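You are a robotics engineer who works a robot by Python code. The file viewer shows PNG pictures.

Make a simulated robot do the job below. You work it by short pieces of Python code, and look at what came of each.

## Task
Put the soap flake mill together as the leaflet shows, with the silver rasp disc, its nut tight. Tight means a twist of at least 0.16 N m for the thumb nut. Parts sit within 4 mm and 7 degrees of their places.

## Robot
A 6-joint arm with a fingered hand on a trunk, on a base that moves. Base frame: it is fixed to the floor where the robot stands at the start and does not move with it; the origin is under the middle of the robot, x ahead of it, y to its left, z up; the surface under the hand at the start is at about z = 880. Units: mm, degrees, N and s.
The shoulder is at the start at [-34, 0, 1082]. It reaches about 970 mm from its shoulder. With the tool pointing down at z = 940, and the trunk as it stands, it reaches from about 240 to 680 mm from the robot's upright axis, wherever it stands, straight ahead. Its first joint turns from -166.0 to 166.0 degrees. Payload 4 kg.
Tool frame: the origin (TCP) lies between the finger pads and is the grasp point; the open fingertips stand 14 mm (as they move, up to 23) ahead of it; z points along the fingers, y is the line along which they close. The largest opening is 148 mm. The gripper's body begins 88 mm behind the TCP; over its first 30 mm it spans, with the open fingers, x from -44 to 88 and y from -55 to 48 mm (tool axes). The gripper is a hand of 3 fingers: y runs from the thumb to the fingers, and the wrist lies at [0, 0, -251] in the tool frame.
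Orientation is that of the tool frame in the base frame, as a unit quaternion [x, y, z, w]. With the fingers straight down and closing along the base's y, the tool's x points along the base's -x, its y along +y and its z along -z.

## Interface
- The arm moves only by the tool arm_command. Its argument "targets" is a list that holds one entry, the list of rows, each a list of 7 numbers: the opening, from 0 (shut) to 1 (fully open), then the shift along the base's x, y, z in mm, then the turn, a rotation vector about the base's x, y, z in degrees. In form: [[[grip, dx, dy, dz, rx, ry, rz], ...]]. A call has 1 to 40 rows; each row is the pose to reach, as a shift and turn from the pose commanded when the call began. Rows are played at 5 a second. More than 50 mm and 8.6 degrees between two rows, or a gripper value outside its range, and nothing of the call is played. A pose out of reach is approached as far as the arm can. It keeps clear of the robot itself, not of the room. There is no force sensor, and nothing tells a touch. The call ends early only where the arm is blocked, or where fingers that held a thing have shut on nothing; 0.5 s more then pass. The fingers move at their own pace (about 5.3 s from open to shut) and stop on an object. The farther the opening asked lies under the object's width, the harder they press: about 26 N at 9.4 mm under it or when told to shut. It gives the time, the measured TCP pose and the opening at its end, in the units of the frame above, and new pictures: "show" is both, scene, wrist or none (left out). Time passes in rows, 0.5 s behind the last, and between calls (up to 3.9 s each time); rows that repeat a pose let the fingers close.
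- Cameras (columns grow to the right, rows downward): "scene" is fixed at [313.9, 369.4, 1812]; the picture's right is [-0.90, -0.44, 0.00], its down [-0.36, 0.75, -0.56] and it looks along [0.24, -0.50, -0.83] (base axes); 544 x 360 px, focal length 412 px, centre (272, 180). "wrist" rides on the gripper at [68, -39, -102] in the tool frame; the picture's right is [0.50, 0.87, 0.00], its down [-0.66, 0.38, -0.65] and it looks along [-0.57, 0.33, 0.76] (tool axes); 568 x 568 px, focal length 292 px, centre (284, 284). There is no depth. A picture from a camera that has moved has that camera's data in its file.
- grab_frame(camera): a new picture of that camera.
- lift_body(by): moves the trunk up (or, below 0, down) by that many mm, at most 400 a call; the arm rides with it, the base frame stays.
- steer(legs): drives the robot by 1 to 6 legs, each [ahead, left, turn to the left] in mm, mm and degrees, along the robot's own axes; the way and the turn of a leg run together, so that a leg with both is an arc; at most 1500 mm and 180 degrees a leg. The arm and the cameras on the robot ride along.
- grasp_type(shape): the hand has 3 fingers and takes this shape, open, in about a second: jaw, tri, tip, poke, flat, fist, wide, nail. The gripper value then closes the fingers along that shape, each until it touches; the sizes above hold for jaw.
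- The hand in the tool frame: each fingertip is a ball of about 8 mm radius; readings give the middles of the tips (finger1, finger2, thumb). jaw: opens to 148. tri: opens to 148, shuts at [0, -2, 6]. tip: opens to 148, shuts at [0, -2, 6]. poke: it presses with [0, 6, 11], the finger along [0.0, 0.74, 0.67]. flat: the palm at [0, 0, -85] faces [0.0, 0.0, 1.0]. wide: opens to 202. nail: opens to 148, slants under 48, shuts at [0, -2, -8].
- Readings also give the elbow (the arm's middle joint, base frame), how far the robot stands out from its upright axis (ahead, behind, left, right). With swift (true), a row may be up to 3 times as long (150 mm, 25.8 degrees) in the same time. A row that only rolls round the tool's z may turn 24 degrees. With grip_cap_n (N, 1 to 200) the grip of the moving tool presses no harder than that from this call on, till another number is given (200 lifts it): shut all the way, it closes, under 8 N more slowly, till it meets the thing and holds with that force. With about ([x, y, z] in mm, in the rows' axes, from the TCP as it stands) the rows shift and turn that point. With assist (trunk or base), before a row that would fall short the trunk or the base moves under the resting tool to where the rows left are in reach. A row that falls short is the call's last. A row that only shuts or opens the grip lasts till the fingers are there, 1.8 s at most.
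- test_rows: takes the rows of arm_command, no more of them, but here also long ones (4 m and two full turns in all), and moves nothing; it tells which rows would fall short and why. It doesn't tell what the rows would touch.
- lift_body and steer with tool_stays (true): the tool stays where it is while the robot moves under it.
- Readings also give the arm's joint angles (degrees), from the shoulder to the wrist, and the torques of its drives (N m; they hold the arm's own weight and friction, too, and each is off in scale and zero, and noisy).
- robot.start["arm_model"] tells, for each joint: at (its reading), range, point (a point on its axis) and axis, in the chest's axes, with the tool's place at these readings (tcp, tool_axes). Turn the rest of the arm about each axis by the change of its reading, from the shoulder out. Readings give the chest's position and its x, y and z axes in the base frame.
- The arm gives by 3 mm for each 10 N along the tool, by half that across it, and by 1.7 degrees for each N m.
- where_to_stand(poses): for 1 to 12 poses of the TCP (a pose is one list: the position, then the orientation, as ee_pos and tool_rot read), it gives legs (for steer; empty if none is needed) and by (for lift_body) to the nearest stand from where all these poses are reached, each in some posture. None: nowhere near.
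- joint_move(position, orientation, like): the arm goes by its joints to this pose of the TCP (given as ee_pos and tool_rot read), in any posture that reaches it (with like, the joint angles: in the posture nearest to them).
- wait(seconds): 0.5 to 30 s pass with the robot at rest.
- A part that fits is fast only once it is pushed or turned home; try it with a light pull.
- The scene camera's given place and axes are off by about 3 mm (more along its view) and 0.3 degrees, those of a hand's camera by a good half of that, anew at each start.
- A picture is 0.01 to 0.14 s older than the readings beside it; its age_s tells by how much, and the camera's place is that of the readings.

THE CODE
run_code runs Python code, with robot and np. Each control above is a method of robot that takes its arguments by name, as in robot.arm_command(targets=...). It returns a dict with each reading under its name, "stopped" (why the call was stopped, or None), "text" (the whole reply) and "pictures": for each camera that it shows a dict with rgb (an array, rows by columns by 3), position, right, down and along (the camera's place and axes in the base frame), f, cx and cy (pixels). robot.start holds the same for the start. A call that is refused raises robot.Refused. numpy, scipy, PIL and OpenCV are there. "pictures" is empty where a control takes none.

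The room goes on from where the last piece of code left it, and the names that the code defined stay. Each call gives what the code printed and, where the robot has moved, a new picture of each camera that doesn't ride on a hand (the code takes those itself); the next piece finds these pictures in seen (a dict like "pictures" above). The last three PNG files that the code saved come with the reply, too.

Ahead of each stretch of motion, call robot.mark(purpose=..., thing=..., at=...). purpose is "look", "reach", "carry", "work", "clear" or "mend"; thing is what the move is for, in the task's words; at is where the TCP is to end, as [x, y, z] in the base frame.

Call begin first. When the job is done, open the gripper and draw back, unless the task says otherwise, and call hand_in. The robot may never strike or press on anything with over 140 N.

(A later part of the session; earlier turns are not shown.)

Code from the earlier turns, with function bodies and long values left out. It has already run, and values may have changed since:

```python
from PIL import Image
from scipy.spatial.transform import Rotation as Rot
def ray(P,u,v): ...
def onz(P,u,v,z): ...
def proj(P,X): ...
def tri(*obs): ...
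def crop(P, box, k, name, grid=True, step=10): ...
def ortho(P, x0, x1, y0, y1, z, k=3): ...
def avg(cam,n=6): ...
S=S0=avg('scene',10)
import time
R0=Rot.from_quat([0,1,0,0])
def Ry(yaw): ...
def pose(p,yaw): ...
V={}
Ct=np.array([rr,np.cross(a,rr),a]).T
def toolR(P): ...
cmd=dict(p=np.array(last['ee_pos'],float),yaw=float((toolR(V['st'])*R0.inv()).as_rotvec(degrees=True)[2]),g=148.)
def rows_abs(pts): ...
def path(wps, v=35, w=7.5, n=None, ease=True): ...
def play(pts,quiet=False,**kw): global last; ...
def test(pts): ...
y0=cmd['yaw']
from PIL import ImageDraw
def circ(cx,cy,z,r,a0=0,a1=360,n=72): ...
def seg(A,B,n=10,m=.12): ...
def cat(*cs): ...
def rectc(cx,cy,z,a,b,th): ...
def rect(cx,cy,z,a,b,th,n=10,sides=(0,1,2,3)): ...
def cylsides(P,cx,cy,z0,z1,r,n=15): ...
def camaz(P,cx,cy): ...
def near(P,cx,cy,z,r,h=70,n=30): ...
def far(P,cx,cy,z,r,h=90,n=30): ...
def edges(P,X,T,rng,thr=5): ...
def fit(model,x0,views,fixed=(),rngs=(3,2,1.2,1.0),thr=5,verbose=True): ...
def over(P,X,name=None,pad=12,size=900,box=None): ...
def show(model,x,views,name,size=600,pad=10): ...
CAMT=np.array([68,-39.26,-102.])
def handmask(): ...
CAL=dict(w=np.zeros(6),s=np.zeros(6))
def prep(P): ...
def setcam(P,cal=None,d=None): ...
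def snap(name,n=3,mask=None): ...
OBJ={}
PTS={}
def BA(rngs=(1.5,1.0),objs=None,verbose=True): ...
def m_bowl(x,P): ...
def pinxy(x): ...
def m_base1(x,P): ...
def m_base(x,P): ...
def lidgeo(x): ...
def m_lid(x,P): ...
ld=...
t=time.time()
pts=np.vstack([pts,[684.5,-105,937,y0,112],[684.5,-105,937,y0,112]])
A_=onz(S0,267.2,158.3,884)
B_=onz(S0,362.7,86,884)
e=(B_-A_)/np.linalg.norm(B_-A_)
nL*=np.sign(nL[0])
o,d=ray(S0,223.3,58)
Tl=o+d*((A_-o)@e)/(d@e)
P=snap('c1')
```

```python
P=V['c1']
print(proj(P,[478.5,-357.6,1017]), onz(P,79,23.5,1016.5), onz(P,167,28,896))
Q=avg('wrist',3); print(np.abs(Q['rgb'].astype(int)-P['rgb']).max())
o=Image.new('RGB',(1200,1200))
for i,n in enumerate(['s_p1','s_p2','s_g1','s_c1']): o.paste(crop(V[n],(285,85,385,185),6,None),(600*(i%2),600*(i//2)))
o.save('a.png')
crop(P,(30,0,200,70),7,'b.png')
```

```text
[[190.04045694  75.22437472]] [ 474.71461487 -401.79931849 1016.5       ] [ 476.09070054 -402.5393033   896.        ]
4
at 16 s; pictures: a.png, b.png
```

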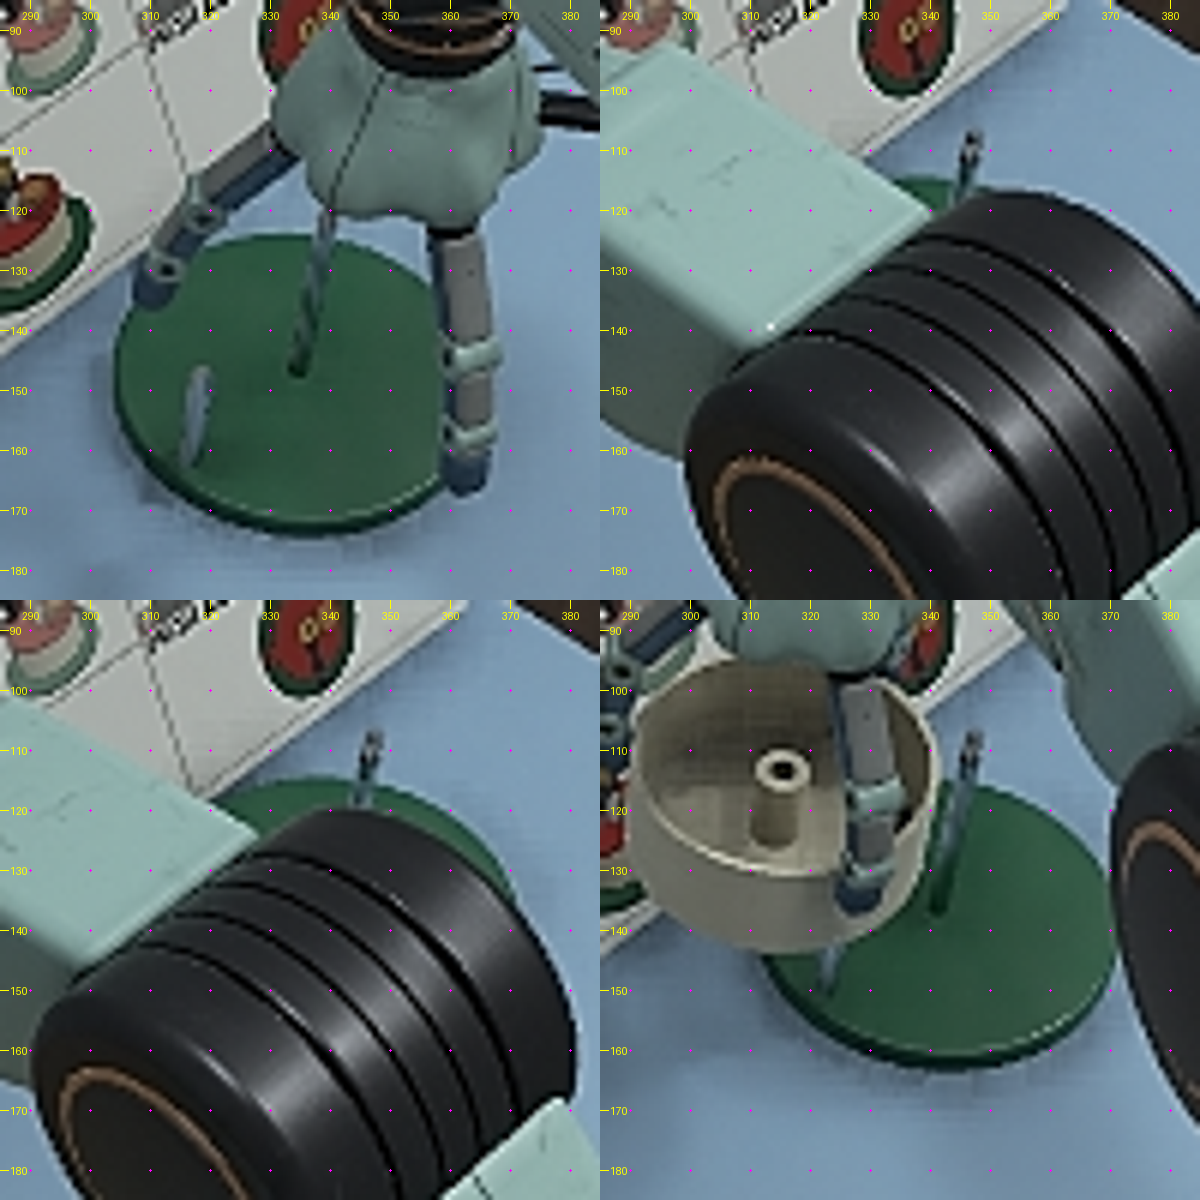

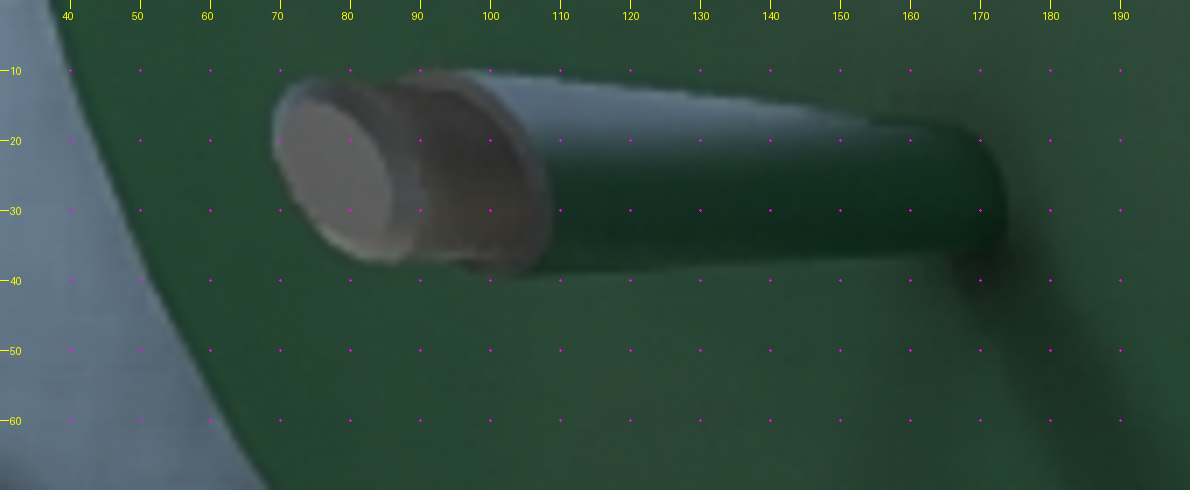

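```python
def polymask(polys,size=(568,568)):
    im=Image.new('L',size,0); d=ImageDraw.Draw(im)
    for p in polys: d.polygon(p,fill=1)
    return np.array(im).astype(bool)
def m_base1(x,P):
    px,py=pinxy(x); cx,cy=x['x'],x['y']
    c=[far(P,cx,cy,x['z']-1,x['r'],80,40),near(P,cx,cy,x['z0'],x['r'],35,16),cylsides(P,cx,cy,x['z']+15,x['zt']-20,x['rp'],16),cylsides(P,cx,cy,x['zt']-8,x['zt']-2,x['rt'],4),far(P,cx,cy,x['zt']-1,x['rt'],80,8),cylsides(P,px,py,x['z']+15,x['zp']-5,x['rq'],10),far(P,px,py,x['zp']-.5,x['rq']-.5,50,4)]
    if np.linalg.norm(P['position'][:2]-[cx,cy])<x['r']+10:
        c[1]=near(P,cx,cy,x['z']-1,x['r'],90,40); c+=[near(P,cx,cy,x['zs'],x['rp'],70,10),near(P,cx,cy,x['z'],x['rp'],70,10),near(P,cx,cy,x['zt'],x['rf'],70,8)]
    return cat(*c)
def m_base(x,P):
    if any(P is V[n] for n in ('s0','st','w0')): x={**x,'x':x['x0'],'y':x['y0'],'a':x['a0']}
    elif P is V['p1']: x={**x,'x':x['x1'],'y':x['y1'],'a':x['a1']}
    return m_base1(x,P)
x=OBJ['base']['x']; x.update(x1=x['x'],y1=x['y'],a1=x['a'],x=474.8,y=-401.9,zs=1000,rf=3)
V['c1']['mask']=polymask([[(0,160),(160,160),(200,105),(250,80),(568,75),(568,568),(0,568)]])
V['s_c1']['mask']=polymask([[(280,80),(340,80),(343,115),(338,137),(325,146),(280,148)],[(370,80),(400,80),(400,180),(370,180)]],(544,360))
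xx=fit(m_base,x,['c1'],fixed=[k for k in x if k not in('x','y','zs','rf','r')],rngs=(3,2,1.2,1)); x.update(xx)
OBJ['base']['views']=['s0','st','w0','p1','c1','s_c1']
V['g1']['mask']=polymask([[(568,150),(415,150),(440,230),(478,280),(440,360),(420,450),(568,450)]])
OBJ['lid']['views'].append('g1')
BA()
show(m_base,OBJ['base']['x'],['c1'],'a.png',size=1200); show(m_base,OBJ['base']['x'],['s_c1'],'b.png',size=700)
# held parts: fit in a frame fixed to the tool (as the base frame would be at yaw 0, origin TCP)
def toolview(P,mask=None):
    R=R0.as_matrix(); C=R@Rot.from_rotvec(np.radians(CAL['w'][3:])).as_matrix()@Ct
    Q=dict(rgb=P['rgb'],f=P['f'],cx=P['cx'],cy=P['cy'],position=R@(CAMT+CAL['w'][:3]),right=C[:,0],down=C[:,1],along=C[:,2])
    if mask is not None: Q['mask']=mask
    return Q
def m_bowlh(x,P):
    X,T=cat(circ(0,0,0,x['r'],n=60),circ(0,0,0,x['r']-x['t'],n=60),circ(0,0,-x['h'],x['r'],180,240,20),circ(0,0,-x['dt'],x['rt'],n=24),circ(0,0,-x['dt'],x['rh'],n=16),circ(0,0,-x['df'],x['rt'],150,270,12),circ(0,0,-x['df'],x['r']-x['t'],-90,150,40))
    R=Rot.from_rotvec(np.radians([x['rx'],x['ry'],0])); return R.apply(X)+[x['x'],x['y'],x['z']],R.apply(T)
for n in ['g1','c1']:
    Q=toolview(V[n]); bh=fit(m_bowlh,dict(x=0,y=-.5,z=5.5,rx=0,ry=0,r=OBJ['bowl']['x']['r'],t=3.9,h=50,dt=8,rt=10.9,rh=5.4,df=46),[Q],fixed=('r',),rngs=(4,3,2,1.2,1),thr=3)
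over(Q,m_bowlh(bh,Q)[0],'c.png')
```

```text
{'x': 475.22, 'y': -402.22, 'z': 896.13, 'r': 86.95, 'z0': 884.04, 'zt': 1016.98, 'rp': 4.89, 'rt': 3.89, 'd': 76.28, 'a': 70.5, 'zp': 962.63, 'rq': 4.42, 'x0': 482.36, 'y0': -313.97, 'a0': 70.76, 'x1': 478.49, 'y1': -357.6, 'a1': 70.5, 'zs': 1000.51, 'rf': 3.14} [(99, 0.14)]
bowl/s0:88:0.12 bowl/st:72:0.13 bowl/p1:80:0.13 bowl/p2:148:0.13 base/s0:128:0.13 base/st:121:0.14 base/w0:124:0.14 base/p1:10:0.24 base/c1:100:0.17 base/s_c1:77:0.13 lid/s0:82:0.19 lid/st:75:0.12 lid/p1:73:0.25 lid/p2:112:0.15 lid/g1:72:0.20 bc2 st [-0.5  1.4] silver st [-0.2  0.7] code11:69: RuntimeWarning: invalid value encountered in sqrt
  res(s.x,True); cov=np.linalg.pinv(s.jac.T@s.jac); sd=np.sqrt(np.diag(cov))

wrist [-0.52 -0.87  0.25 -0.12 -0.14 -0.23] sd [1.33 1.34 1.44 0.08 0.07 0.08] scene [ 1.06  0.78  1.74  0.12 -0.11  0.25]
c1 [ 0.08 -0.09  0.05 -0.01 -0.01  0.  ] [-0.39  0.67 -0.04]
g1 [ 0.22 -0.35  0.1   0.   -0.01 -0.02] [-0.68  1.07  0.16]
p1 [-0.1   0.05 -0.4  -0.02  0.03  0.04] [-0.64  1.38  0.03]
p2 [-0.28  0.01 -0.47  0.    0.06 -0.  ] [-1.51  1.01 -0.59]
st [-0.3   0.03  0.38  0.04 -0.05  0.01] 
w0 [ 0.34  0.32  0.31  0.02 -0.05  0.01] 
bowl {'x': 684.01, 'y': -103.69, 'z': 942.45, 'r': 62.42, 't': 3.43, 'z0': 893.76, 'zt': 934.17, 'rt': 10.93, 'rh': 5.41}
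base {'x': 474.97, 'y': -402.29, 'z': 896.22, 'r': 86.88, 'z0': 882.91, 'zt': 1016.04, 'rp': 4.93, 'rt': 3.99, 'd': 76.31, 'a': 68.93, 'zp': 961.77, 'rq': 4.56, 'x0': 482.35, 'y0': -313.81, 'a0': 70.87, 'x1': 478.49, 'y1': -357.6, 'a1': 70.5, 'zs': 1000.62, 'rf': 2.77}
lid {'x': 738.3, 'y': 22.98, 'z': 899.23, 't': 4.81, 'r': 62.78, 'rh': 14.78, 'a': -27.06, 'dc': 35.71, 'de': 76, 're': 13.1, 'zc': 916.2, 'ia': 27.29, 'ib': 31.41, 'oa': 33.66, 'ob': 37.1}
bowlhole [ 684.1 -103.8  933.6]; bc2 [ 719.9 -211.6  889.2]; bc1 [453.  -75.5 891.6]; nut [524.4 -66.3 911.2]; silver [816.  130.4 954.2]; post0 [ 482.1 -314.  1014. ]; 
{'x': 0.77, 'y': -0.76, 'z': 3.97, 'rx': 0.17, 'ry': -0.05, 'r': 62.42, 't': 3.5, 'h': 47.74, 'dt': 7.89, 'rt': 10.92, 'rh': 5.48, 'df': 43.54} [(229, 0.12)]
{'x': 0.97, 'y': -0.76, 'z': 3.78, 'rx': 0.44, 'ry': -0.04, 'r': 62.42, 't': 3.49, 'h': 47.69, 'dt': 7.91, 'rt': 10.91, 'rh': 5.48, 'df': 43.53} [(230, 0.12)]
at 16 s; pictures: a.png, b.png, c.png
```

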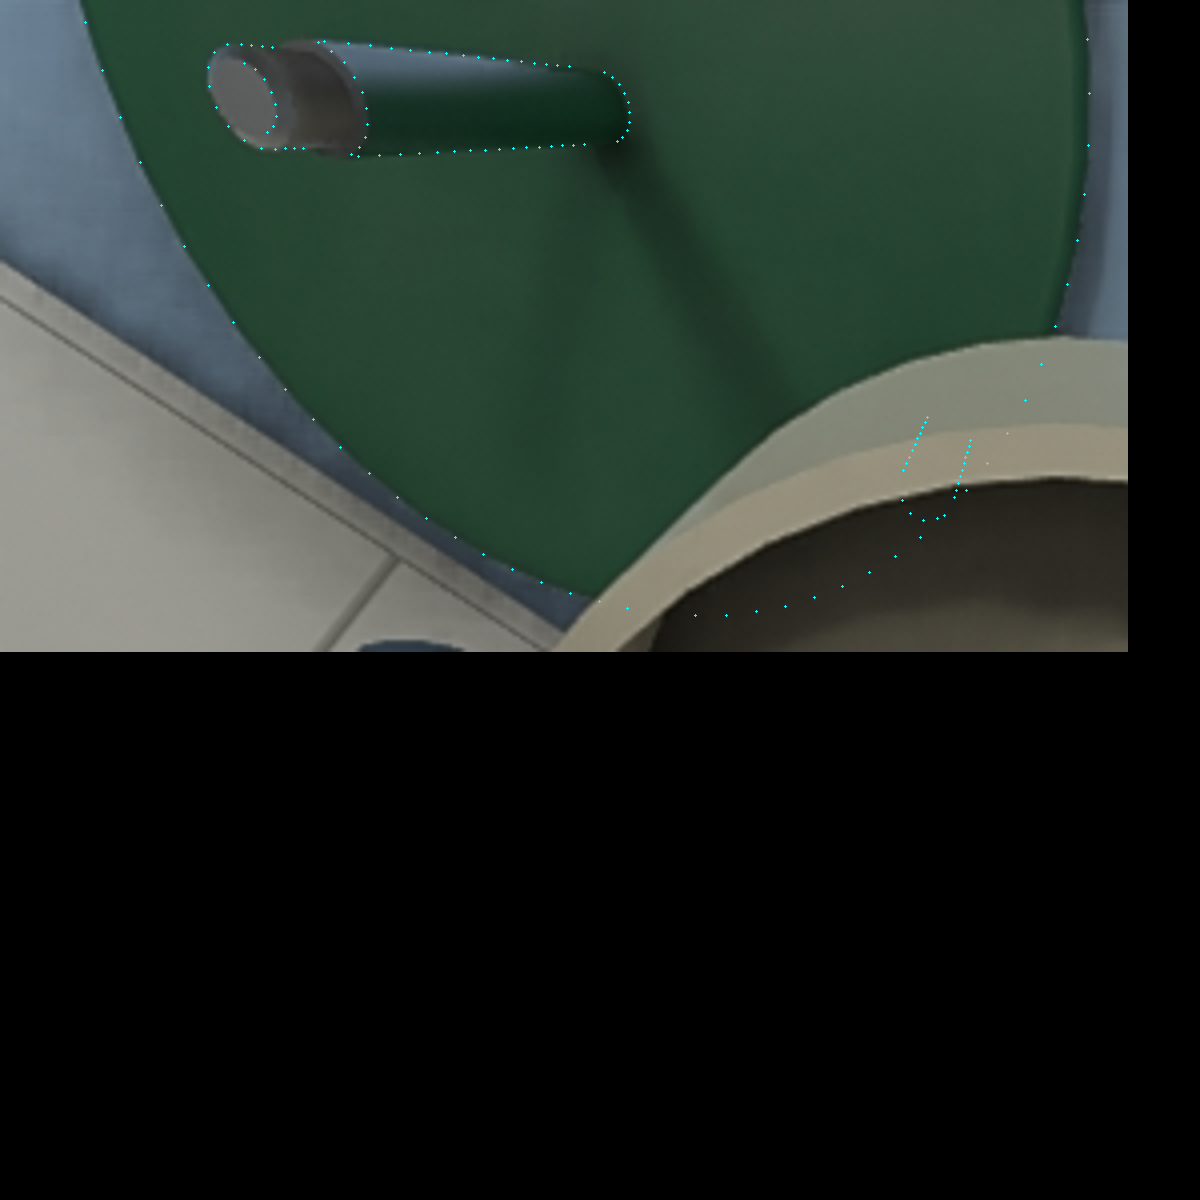

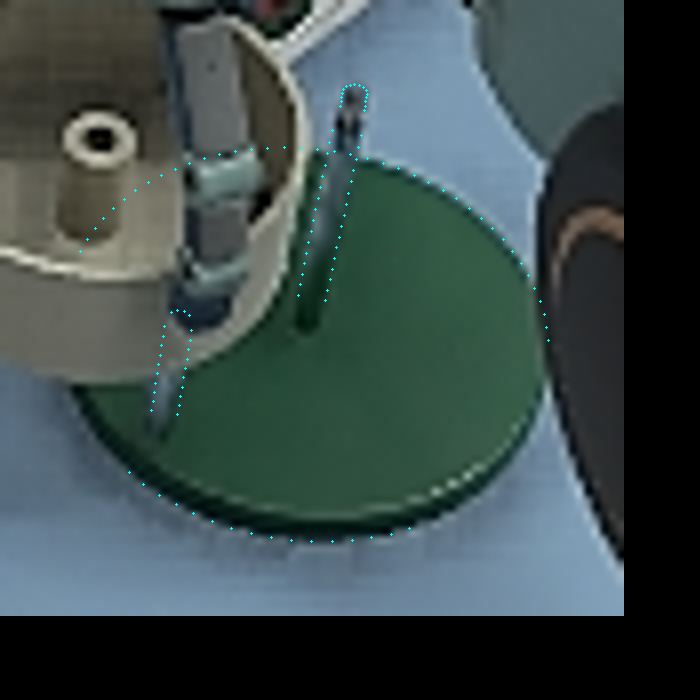

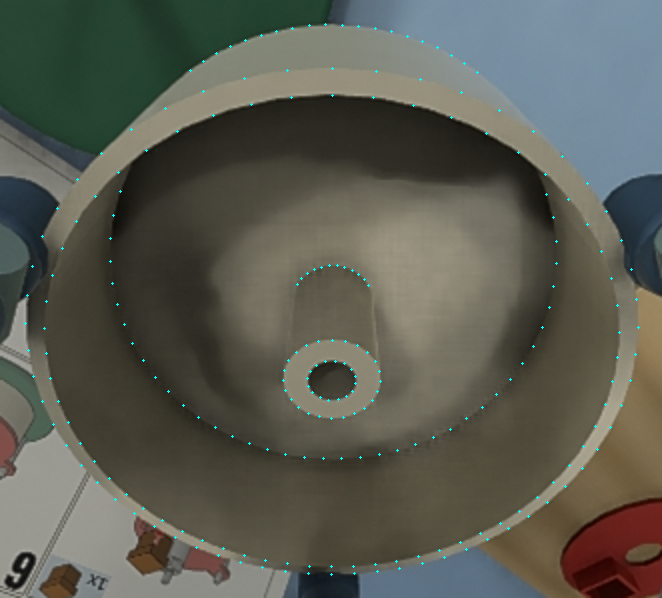

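```python
OBJ['base']['views']=['s0','st','w0','c1','s_c1']; OBJ['base']['fixed']=('x1','y1','a1')
play(path([[474.4,-402.5,1065,y0,112]],v=28))
P=snap('c2'); crop(P,(0,0,568,568),2,'a.png',step=40); crop(V['s_c2'],(300,55,400,170),10,'b.png')
```

```text
t 17.9 cmd [ 474.4 -402.5 1065. ] -12.9 err [-2.2 -0.5  1.6] rot err [ 0.21 -0.14  0.13] grip 123.2
  tips [[59.0, 33.5, 7.0], [-59.9, 34.2, 6.8], [-0.7, -67.5, 6.7]] 
  J [45.7, 34.6, 0.0, 58.5, 6.9, 80.3, -136.5] 
  T [1.3, -22.06, -0.9, -10.68, -0.14, -0.06, -0.26] chest [91.5, 117.6, 1087.0]
cam-cmd [-1.5  1.   0.7] [ 0.14 -0.2   0.12] ee-cmd [-2.2 -0.5  1.6]
at 18 s; pictures: scene, a.png, b.png
```

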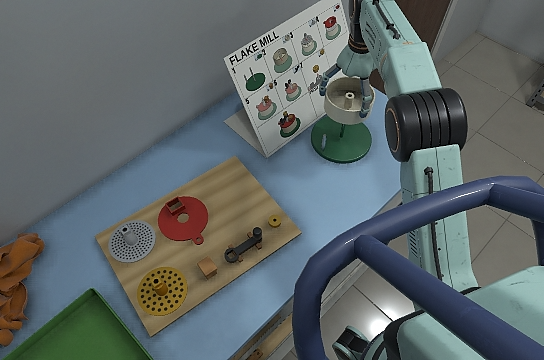

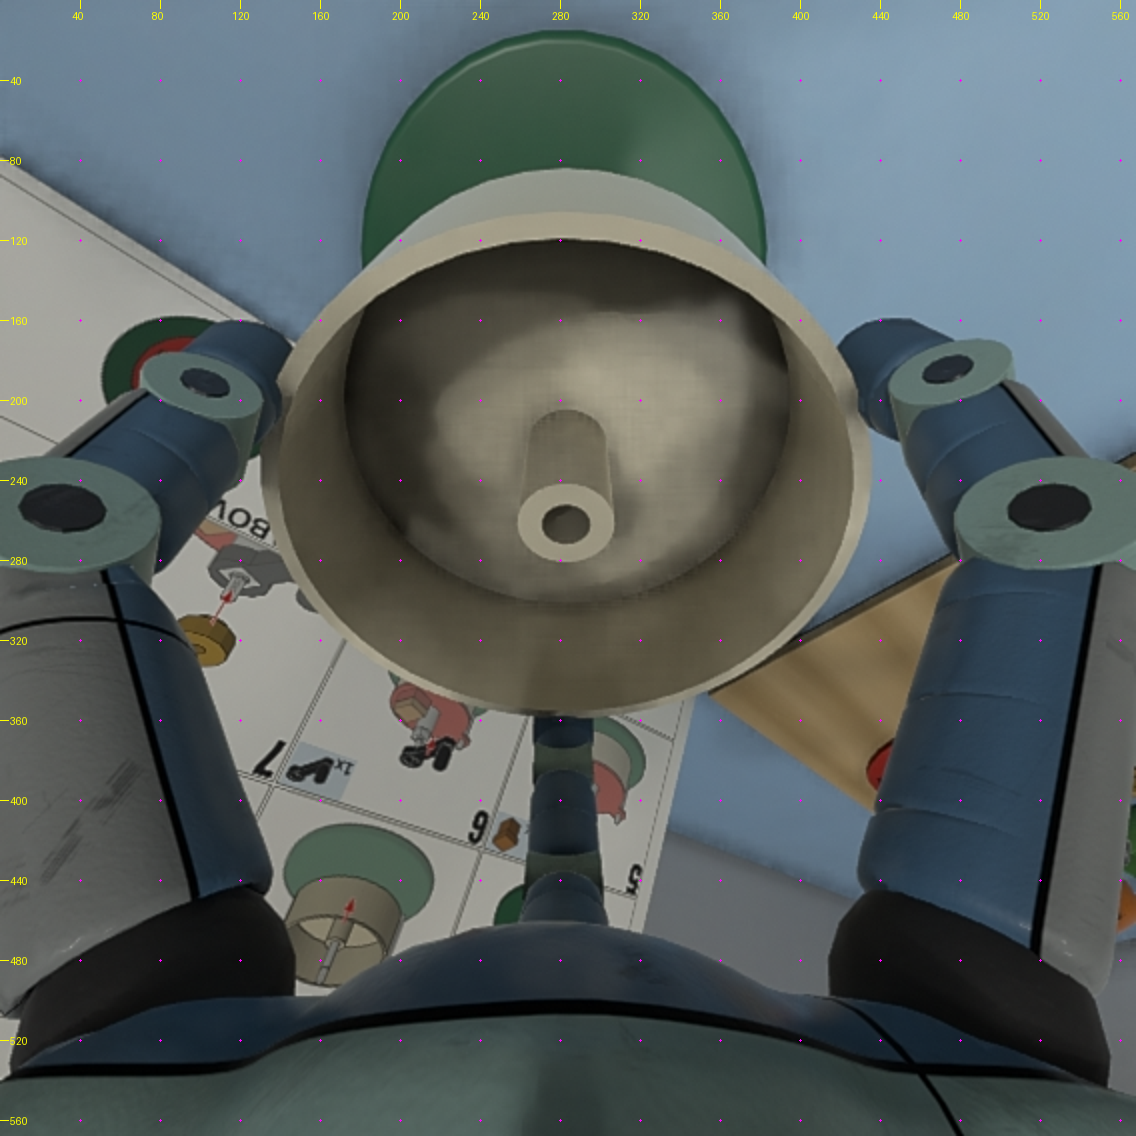

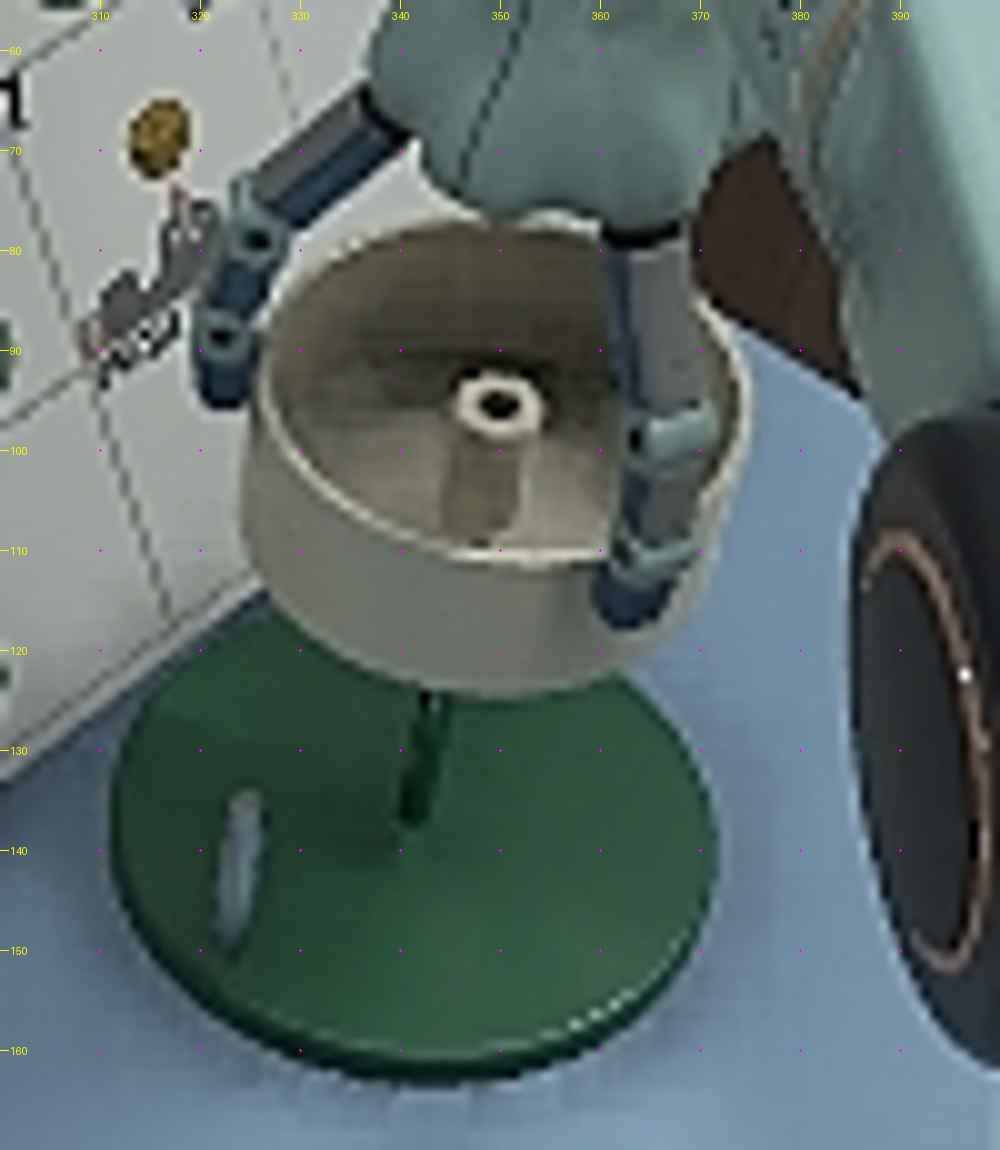

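```python
for n,P in V.items(): P['name']=n
def multi(base,mp):
    def m(x,P):
        s=mp.get(P.get('name'),'')
        if s: x={**x,**{k[:-len(s)-1]:v for k,v in x.items() if k.endswith('_'+s)}}
        return base(x,P)
    return m
def tilt(x,c,z=None):
    R=Rot.from_rotvec(np.radians([x.get('rx',0),x.get('ry',0),0])).as_matrix(); o=np.array([x['x'],x['y'],x['z'] if z is None else z])
    return (c[0]-o)@R.T+o,c[1]@R.T
def m_bowl2(x,P):
    cx,cy,z=x['x'],x['y'],x['z']
    c=[far(P,cx,cy,z,x['r'],85,40),near(P,cx,cy,z-x['h'],x['r'],30,16),circ(cx,cy,z-x['dt'],x['rt'],n=20),circ(cx,cy,z-x['dt'],x['rh'],n=12)]
    if 'ee' in P and np.linalg.norm(P['pt']-[cx,cy,z])<150: c+=[circ(cx,cy,z,x['r']-x['t'],n=60),far(P,cx,cy,z-x['df'],x['r']-x['t'],110,30)]
    else: c+=[near(P,cx,cy,z-x['h'],x['r'],80,30),cylsides(P,cx,cy,z-x['h']+3,z-3,x['r'],8)]
    return tilt(x,cat(*c))
BM={'c1':'c1','s_c1':'c1','c2':'c2','s_c2':'c2','g1':'g1','s_g1':'g1'}
ob=OBJ['bowl']['x']; x=dict(x=ob['x'],y=ob['y'],z=ob['z'],r=ob['r'],t=3.5,h=47.7,dt=7.9,rt=10.9,rh=5.48,df=43.5)
for n in ['g1','c1','c2']:
    P=V[n]; X=P['tcp']+P['R']@R0.as_matrix().T@np.array([bh['x'],bh['y'],bh['z']]); x.update({'x_'+n:X[0],'y_'+n:X[1],'z_'+n:X[2],'rx_'+n:.55*(n!='g1'),'ry_'+n:-.2*(n!='g1')})
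OBJ['bowl']=dict(m=multi(m_bowl2,BM),x=x,views=['s0','st','p1','p2','g1','s_g1','c1','s_c1','c2','s_c2'])
V['c2']['mask']=polymask([[(0,135),(175,130),(200,104),(250,80),(320,80),(360,102),(390,132),(568,135),(568,568),(0,568)]])
V['s_c2']['mask']=polymask([[(300,50),(400,50),(400,120),(368,126),(350,127),(330,122),(322,115),(300,110)]],(544,360))
# masks belong to objects from here on
OBJ['base']['masks']={n:V[n].pop('mask') for n in ['c1','s_c1','c2','s_c2']}
OBJ['lid']['masks']={'g1':V['g1'].pop('mask')}
_edges=edges
def edges_o(o,v,rng):
    P=V[v]; e,n,ok=_edges(P,*OBJ[o]['m'](OBJ[o]['x'],P),rng,OBJ[o].get('thr',5)); m=OBJ[o].get('masks',{}).get(v)
    if m is not None: ok&=~m[np.clip(e[:,1].astype(int),0,m.shape[0]-1),np.clip(e[:,0].astype(int),0,m.shape[1]-1)]
    return e,n,ok
def BA(rngs=(1.5,1.0),objs=None,verbose=True,only=None):
    objs=list(OBJ) if objs is None else objs
    for n,P in V.items(): P['name']=n
    vs=sorted({v for o in objs for v in OBJ[o]['views']}|{v for p in PTS.values() for v in p['obs']})
    wv=[v for v in vs if 'ee' in V[v]]
    for rng in rngs:
        x=[*CAL['w'],*CAL['s']]; iv={}; io={}; ip={}
        for v in wv: iv[v]=len(x); x+=list(V[v]['d'])
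        for o in objs:
            ks=[k for k in OBJ[o]['x'] if k not in OBJ[o].get('fixed',())]; io[o]=(len(x),ks); x+=[OBJ[o]['x'][k] for k in ks]
        for n,p in PTS.items(): ip[n]=len(x); x+=list(tri(*[(V[v],*uv) for v,uv in p['obs'].items()])[0])
        x=np.array(x,float); xi=x.copy()
        E={(o,v):edges_o(o,v,rng) for o in objs for v in OBJ[o]['views']}
        def vidx(v): return list(range(6))+list(range(iv[v],iv[v]+6)) if v in iv else list(range(6,12))
        def cam(v,x): setcam(V[v],dict(w=x[:6],s=x[6:12]),x[iv[v]:iv[v]+6] if v in iv else None); return V[v]
        blocks=[]
        for (o,v),(e,n,ok) in E.items():
            if not ok.any(): continue
            i,ks=io[o]
            def f(x,o=o,v=v,e=e,n=n,ok=ok,i=i,ks=ks):
                P=cam(v,x); return (((proj(P,OBJ[o]['m']({**OBJ[o]['x'],**dict(zip(ks,x[i:i+len(ks)]))},P)[0])-e)*n).sum(1))[ok]
            blocks.append((f'{o}/{v}',f,vidx(v)+list(range(i,i+len(ks))),.8,.3*rng))
        for n,p in PTS.items():
            for v,uv in p['obs'].items():
                blocks.append((f'{n}/{v}',lambda x,n=n,v=v,uv=uv: proj(cam(v,x),x[ip[n]:ip[n]+3])[0]-uv,vidx(v)+list(range(ip[n],ip[n]+3)),p.get('sig',.4),1.))
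        sig=np.full(len(x),20.); mu=xi.copy(); sig[:12]=[1.5,1.5,1.5,.18,.18,.18,3,3,4,.3,.3,.3]; mu[:12]=0
        for v in wv: sig[iv[v]:iv[v]+6]=V[v].get('sig',[.45,.45,.45,.06,.06,.06]); mu[iv[v]:iv[v]+6]=0
        for it in range(5):
            Hh=np.diag(1/sig**2); g=(x-mu)/sig**2
            for nm,f,idx,sg,c in blocks:
                r=f(x); J=np.zeros((len(r),len(idx)))
                for j,k in enumerate(idx): xx=x.copy(); xx[k]+=1e-4; J[:,j]=(f(xx)-r)/1e-4
                w=1/(1+(r/c)**2)/sg**2; Hh[np.ix_(idx,idx)]+=J.T@(J*w[:,None]); g[idx]+=J.T@(w*r)
            x=x-np.linalg.solve(Hh,g)
        CAL['w']=x[:6].copy();CAL['s']=x[6:12].copy()
        for v in wv: V[v]['d']=x[iv[v]:iv[v]+6].copy()
        for o,(i,ks) in io.items(): OBJ[o]['x'].update(zip(ks,map(float,x[i:i+len(ks)])))
        for n,i in ip.items(): PTS[n]['X']=x[i:i+3].copy()
    if verbose:
        for nm,f,idx,sg,c in blocks:
            r=f(x); m=np.median(np.abs(r))
            if m>(.25 if len(r)>2 else .6): print(f'{nm}:{len(r)}:{m:.2f}',end=' ')
        sd=np.sqrt(np.diag(np.linalg.inv(Hh)))
    for P in V.values(): setcam(P)
    if verbose:
        print('\nwrist',CAL['w'].round(2),'sd',sd[:6].round(2),'scene',CAL['s'].round(2))
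        for v in [v for v in V if v in wv][-5:]: print(v,V[v]['d'].round(2),(V[v]['tcp']-V[v]['cmd'][0]).round(2) if 'cmd' in V[v] else '')
        for o in (only or objs): print(o,{k:round(v,2) for k,v in OBJ[o]['x'].items()})
def m_base1(x,P):
    px,py=pinxy(x); cx,cy=x['x'],x['y']; D=np.linalg.norm(P['raw']['position'][:2]-np.round([cx,cy]))
    c=[cylsides(P,cx,cy,x['z']+15,x['zt']-20,x['rp'],16),cylsides(P,cx,cy,x['zt']-8,x['zt']-2,x['rt'],4),far(P,cx,cy,x['zt']-1,x['rt'],80,8),cylsides(P,px,py,x['z']+15,x['zp']-5,x['rq'],10),far(P,px,py,x['zp']-.5,x['rq']-.5,50,4)]
    P.setdefault('close',D<115)
    if P['close']: c+=[far(P,cx,cy,x['z']-1,x['r'],150,80),near(P,cx,cy,x['z0'],x['r'],15,6),near(P,cx,cy,x['zs'],x['rp'],70,10),near(P,cx,cy,x['z'],x['rp'],70,10),near(P,cx,cy,x['zt'],x['rf'],70,8)]
    else: c+=[far(P,cx,cy,x['z']-1,x['r'],80,40),near(P,cx,cy,x['z0'],x['r'],60,26)]
    return cat(*c)
OBJ['base']['views']+=['c2','s_c2']
def m_board(x,P):
    K=rectc(x['x'],x['y'],x['z'],x['a'],x['b'],x['th']); return cat(*[seg(K[i],K[(i+1)%4],40,.02) for i in range(4)])
c1_,c2_=PTS['bc1']['X'],PTS['bc2']['X']; c3_=onz(S0,150.8,336.4,891); d_=c2_-c1_
OBJ['board']=dict(m=m_board,x=dict(x=(c2_[0]+c3_[0])/2,y=(c2_[1]+c3_[1])/2,z=891,a=np.linalg.norm(d_),b=np.linalg.norm(c3_-c1_),th=np.degrees(np.arctan2(d_[1],d_[0]))),views=['s0','w0','st','p1','p2','g1','c1','c2'])
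OBJ['board']['x']=fit(m_board,OBJ['board']['x'],OBJ['board']['views'],rngs=(2,1.5,1))
OBJ['board']['masks']={'c1':~polymask([[(500,130),(568,130),(568,220),(505,170)]]),'c2':~polymask([[(352,335),(400,312),(470,272),(470,285),(432,400),(352,352)]]),'g1':~polymask([[(120,155),(205,0),(230,0),(135,155)]])}
t=time.time(); BA(rngs=(2,1.5,1)); print(time.time()-t)
o=OBJ['bowl']; show(o['m'],o['x'],['s_c1','s_c2','c2','s_g1'],'a.png')
o=OBJ['base']; show(o['m'],o['x'],['s_c2','c2'],'b.png')
```

```text
{'x': 681.53, 'y': 42.73, 'z': 892.65, 'a': 298.84, 'b': 417.28, 'th': -27.19} [(158, 0.12), (121, 0.26), (109, 0.12), (76, 0.13), (49, 0.25), (34, 0.16), (57, 0.5), (56, 0.12)]
base/c2:28:0.34 bc2/st:2:1.13 silver/st:2:0.66 
wrist [-1.   -1.15  0.67 -0.04 -0.12 -0.23] sd [1.22 1.25 1.36 0.05 0.05 0.06] scene [ 0.27  1.98  4.73  0.14 -0.11  0.28]
w0 [ 0.29  0.35  0.35  0.05 -0.07  0.  ] 
p2 [-0.07 -0.2  -0.75 -0.03  0.07  0.02] [-1.31  0.81 -0.87]
g1 [ 0.03 -0.05  0.48  0.02 -0.01 -0.01] [-0.86  1.36  0.55]
c1 [-0.14 -0.3   0.39  0.02 -0.01 -0.01] [-0.62  0.46  0.3 ]
c2 [ 0.19  0.16 -0.4  -0.02  0.01 -0.02] [-1.64  0.42  0.76]
bowl {'x': 685.09, 'y': -104.37, 'z': 940.47, 'r': 62.95, 't': 3.52, 'h': 48.22, 'dt': 8.02, 'rt': 11.02, 'rh': 5.52, 'df': 43.99, 'x_g1': 685.2, 'y_g1': -104.85, 'z_g1': 940.19, 'rx_g1': -0.11, 'ry_g1': -0.07, 'x_c1': 528.13, 'y_c1': -300.31, 'z_c1': 1074.73, 'rx_c1': 0.57, 'ry_c1': -0.21, 'x_c2': 474.48, 'y_c2': -403.32, 'z_c2': 1068.19, 'rx_c2': 0.48, 'ry_c2': -0.28}
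base {'x': 475.01, 'y': -403.18, 'z': 896.06, 'r': 86.79, 'z0': 882.28, 'zt': 1015.7, 'rp': 4.93, 'rt': 4.0, 'd': 76.27, 'a': 67.17, 'zp': 961.41, 'rq': 4.53, 'x0': 482.31, 'y0': -314.65, 'a0': 70.81, 'x1': 478.49, 'y1': -357.6, 'a1': 70.5, 'zs': 1000.3, 'rf': 2.75}
lid {'x': 739.68, 'y': 22.86, 'z': 896.69, 't': 4.45, 'r': 63.3, 'rh': 14.71, 'a': -27.03, 'dc': 35.44, 'de': 76, 're': 13.28, 'zc': 914.69, 'ia': 27.45, 'ib': 32.64, 'oa': 33.85, 'ob': 34.54}
board {'x': 682.43, 'y': 42.81, 'z': 891.28, 'a': 299.57, 'b': 419.22, 'th': -27.22}
2.8915746212005615
at 18 s; pictures: a.png, b.png
```

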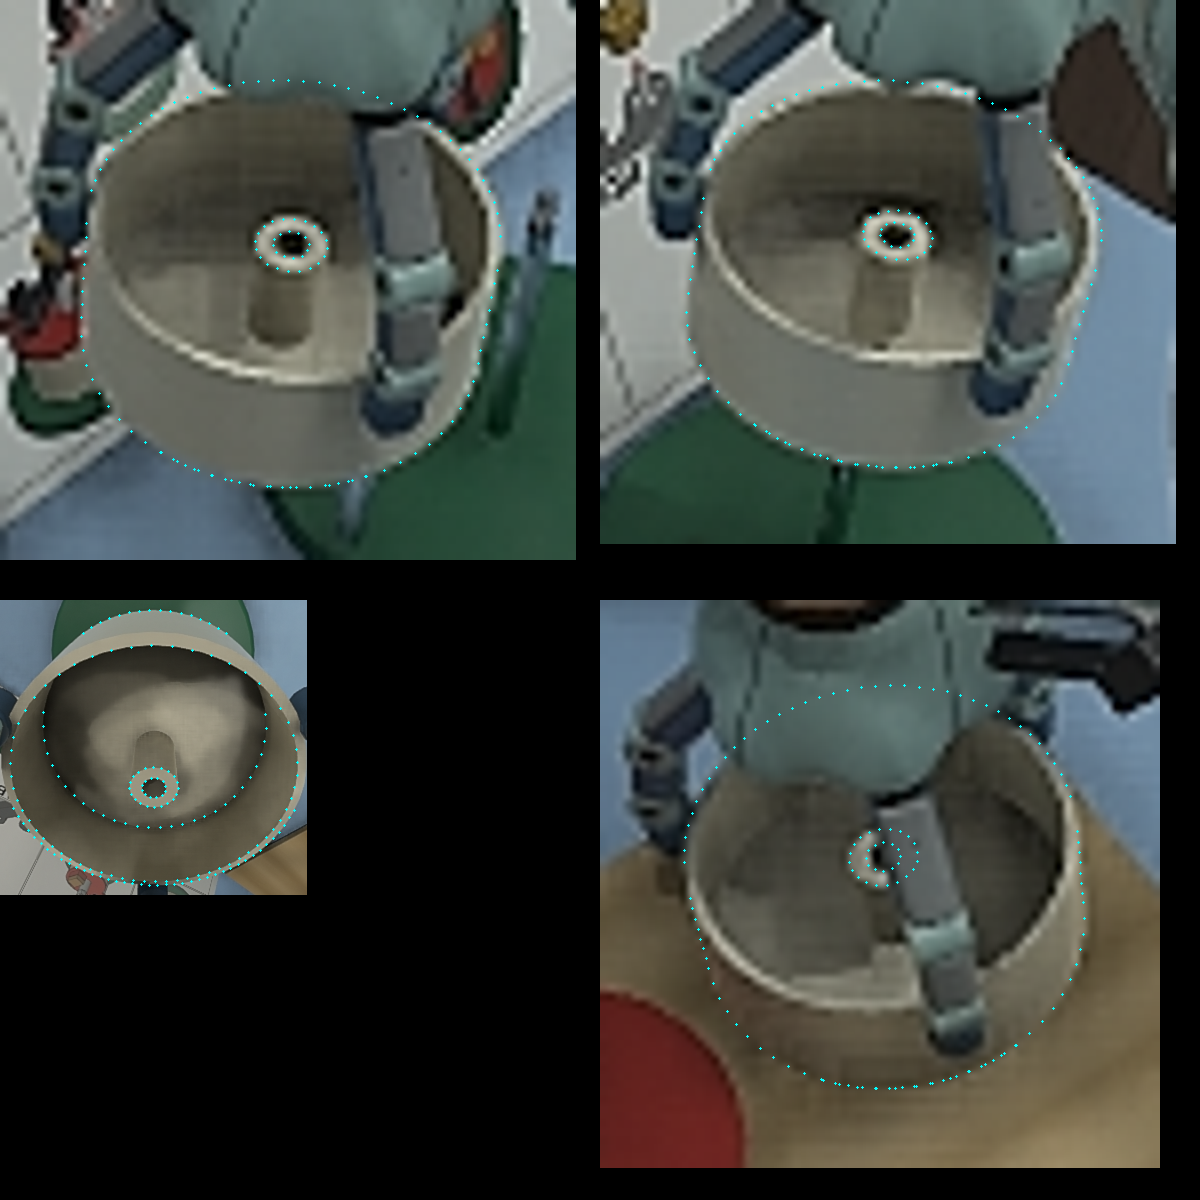

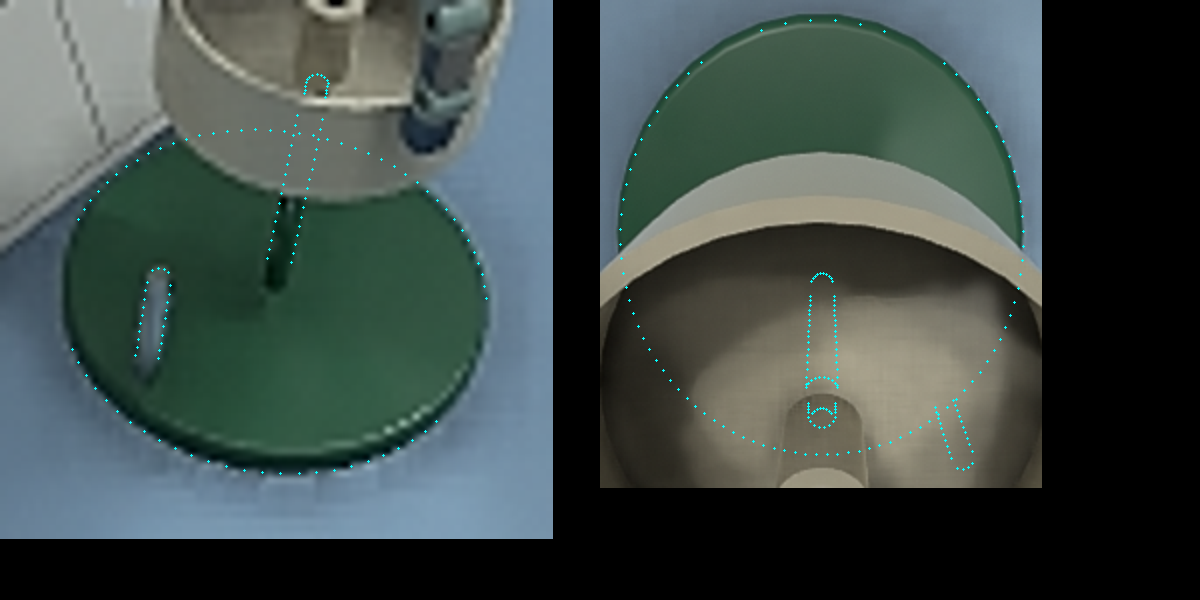

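```python
def m_base1(x,P):
    px,py=pinxy(x); cx,cy=x['x'],x['y']; D=np.linalg.norm(P['raw']['position'][:2]-np.round([cx,cy]))
    c=[cylsides(P,cx,cy,x['z']+15,x['zt']-20,x['rp'],16),cylsides(P,cx,cy,x['zt']-8,x['zt']-2,x['rt'],4),far(P,cx,cy,x['zt']-1,x['rt'],80,8),cylsides(P,px,py,x['z']+15,x['zp']-5,x['rq'],10),far(P,px,py,x['zp']-.5,x['rq']-.5,50,4)]
    P.setdefault('close',D<115)
    if P['close']: c+=[circ(cx,cy,x['z']-x['bv'],x['r2'],n=110),near(P,cx,cy,x['zs'],x['rp'],70,10),near(P,cx,cy,x['z'],x['rp'],70,10),near(P,cx,cy,x['zt'],x['rf'],70,8)]
    else: c+=[far(P,cx,cy,x['z']-1,x['r'],80,40),near(P,cx,cy,x['z0'],x['r'],60,26)]
    return cat(*c)
OBJ['base']['x'].update(bv=2,r2=86.8)
BA(only=['bowl','base'])
b=OBJ['bowl']['x']; B=OBJ['base']['x']
mid=np.array([b['x_c2']-np.radians(b['ry_c2'])*40,b['y_c2']+np.radians(b['rx_c2'])*40]); dxy=np.array([B['x'],B['y']])-mid; print('offset',dxy)
if np.linalg.norm(dxy)<1.2:
    X,Y=cmd['p'][:2]+dxy
    play([[X,Y,z,y0,112] for z in (1064,1061,1057,1052,1048,1045,1042,1039)])
    P=snap('c3'); crop(P,(100,0,468,380),3,'a.png',step=40)
    Q=toolview(P); bh2=fit(m_bowlh,{**bh,'r':63},[toolview(V['c2'])],fixed=('r',),rngs=(4,3,2,1.2,1),thr=3); fit(m_bowlh,bh2,[Q],fixed=('r',),rngs=(4,3,2,1.2,1),thr=3)
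```

```text
base/c2:36:0.30 board/c1:10:0.26 bc2/st:2:1.13 silver/st:2:0.66 
wrist [-1.   -1.18  0.68 -0.04 -0.11 -0.22] sd [1.22 1.25 1.36 0.05 0.05 0.06] scene [ 0.33  2.08  4.8   0.14 -0.1   0.27]
w0 [ 0.29  0.35  0.36  0.05 -0.07  0.  ] 
p2 [-0.02 -0.23 -0.83 -0.03  0.07  0.01] [-1.26  0.77 -0.95]
g1 [-0.   -0.    0.67  0.02 -0.02 -0.01] [-0.9   1.42  0.74]
c1 [-0.14 -0.33  0.29  0.02 -0.01 -0.02] [-0.61  0.43  0.2 ]
c2 [ 0.21  0.17 -0.42 -0.02  0.01 -0.02] [-1.61  0.44  0.74]
bowl {'x': 685.09, 'y': -104.44, 'z': 940.4, 'r': 62.93, 't': 3.53, 'h': 48.21, 'dt': 8.02, 'rt': 11.02, 'rh': 5.51, 'df': 43.97, 'x_g1': 685.13, 'y_g1': -104.83, 'z_g1': 940.39, 'rx_g1': -0.1, 'ry_g1': -0.07, 'x_c1': 528.1, 'y_c1': -300.37, 'z_c1': 1074.64, 'rx_c1': 0.58, 'ry_c1': -0.21, 'x_c2': 474.47, 'y_c2': -403.34, 'z_c2': 1068.19, 'rx_c2': 0.49, 'ry_c2': -0.27}
base {'x': 474.98, 'y': -403.25, 'z': 895.75, 'r': 87.02, 'z0': 882.66, 'zt': 1015.55, 'rp': 4.93, 'rt': 4.0, 'd': 76.26, 'a': 67.17, 'zp': 961.38, 'rq': 4.55, 'x0': 482.29, 'y0': -314.69, 'a0': 70.81, 'x1': 478.49, 'y1': -357.6, 'a1': 70.5, 'zs': 1000.07, 'rf': 2.78, 'bv': 1.28, 'r2': 86.95}
offset [ 0.31967357 -0.2569809 ]
t 19.7 cmd [ 474.7 -402.8 1039. ] -12.9 err [-2.  1.  6.] rot err [-0.11  0.01  0.02] grip 123.1
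  tips [[59.0, 33.5, 7.0], [-59.9, 34.2, 6.8], [-0.7, -67.5, 6.7]] 
  J [45.4, 35.2, 0.0, 61.0, 6.8, 77.1, -136.5] 
  T [0.86, -14.41, -0.83, -6.34, -0.11, -0.27, -0.19] chest [91.2, 118.4, 1087.2]
cam-cmd [-0.3  0.4  5.5] [-0.16 -0.13  0.02] ee-cmd [-2.  1.  6.]
{'x': 2.0, 'y': -0.86, 'z': 2.37, 'rx': 0.33, 'ry': 0.0, 'r': 63, 't': 3.52, 'h': 47.82, 'dt': 8.0, 'rt': 11.01, 'rh': 5.54, 'df': 43.91} [(230, 0.12)]
{'x': 1.99, 'y': -0.78, 'z': 2.88, 'rx': 0.33, 'ry': 0.05, 'r': 63, 't': 3.54, 'h': 48.12, 'dt': 8.0, 'rt': 11.04, 'rh': 5.55, 'df': 43.9} [(228, 0.12)]
at 20 s; pictures: scene, a.png
```

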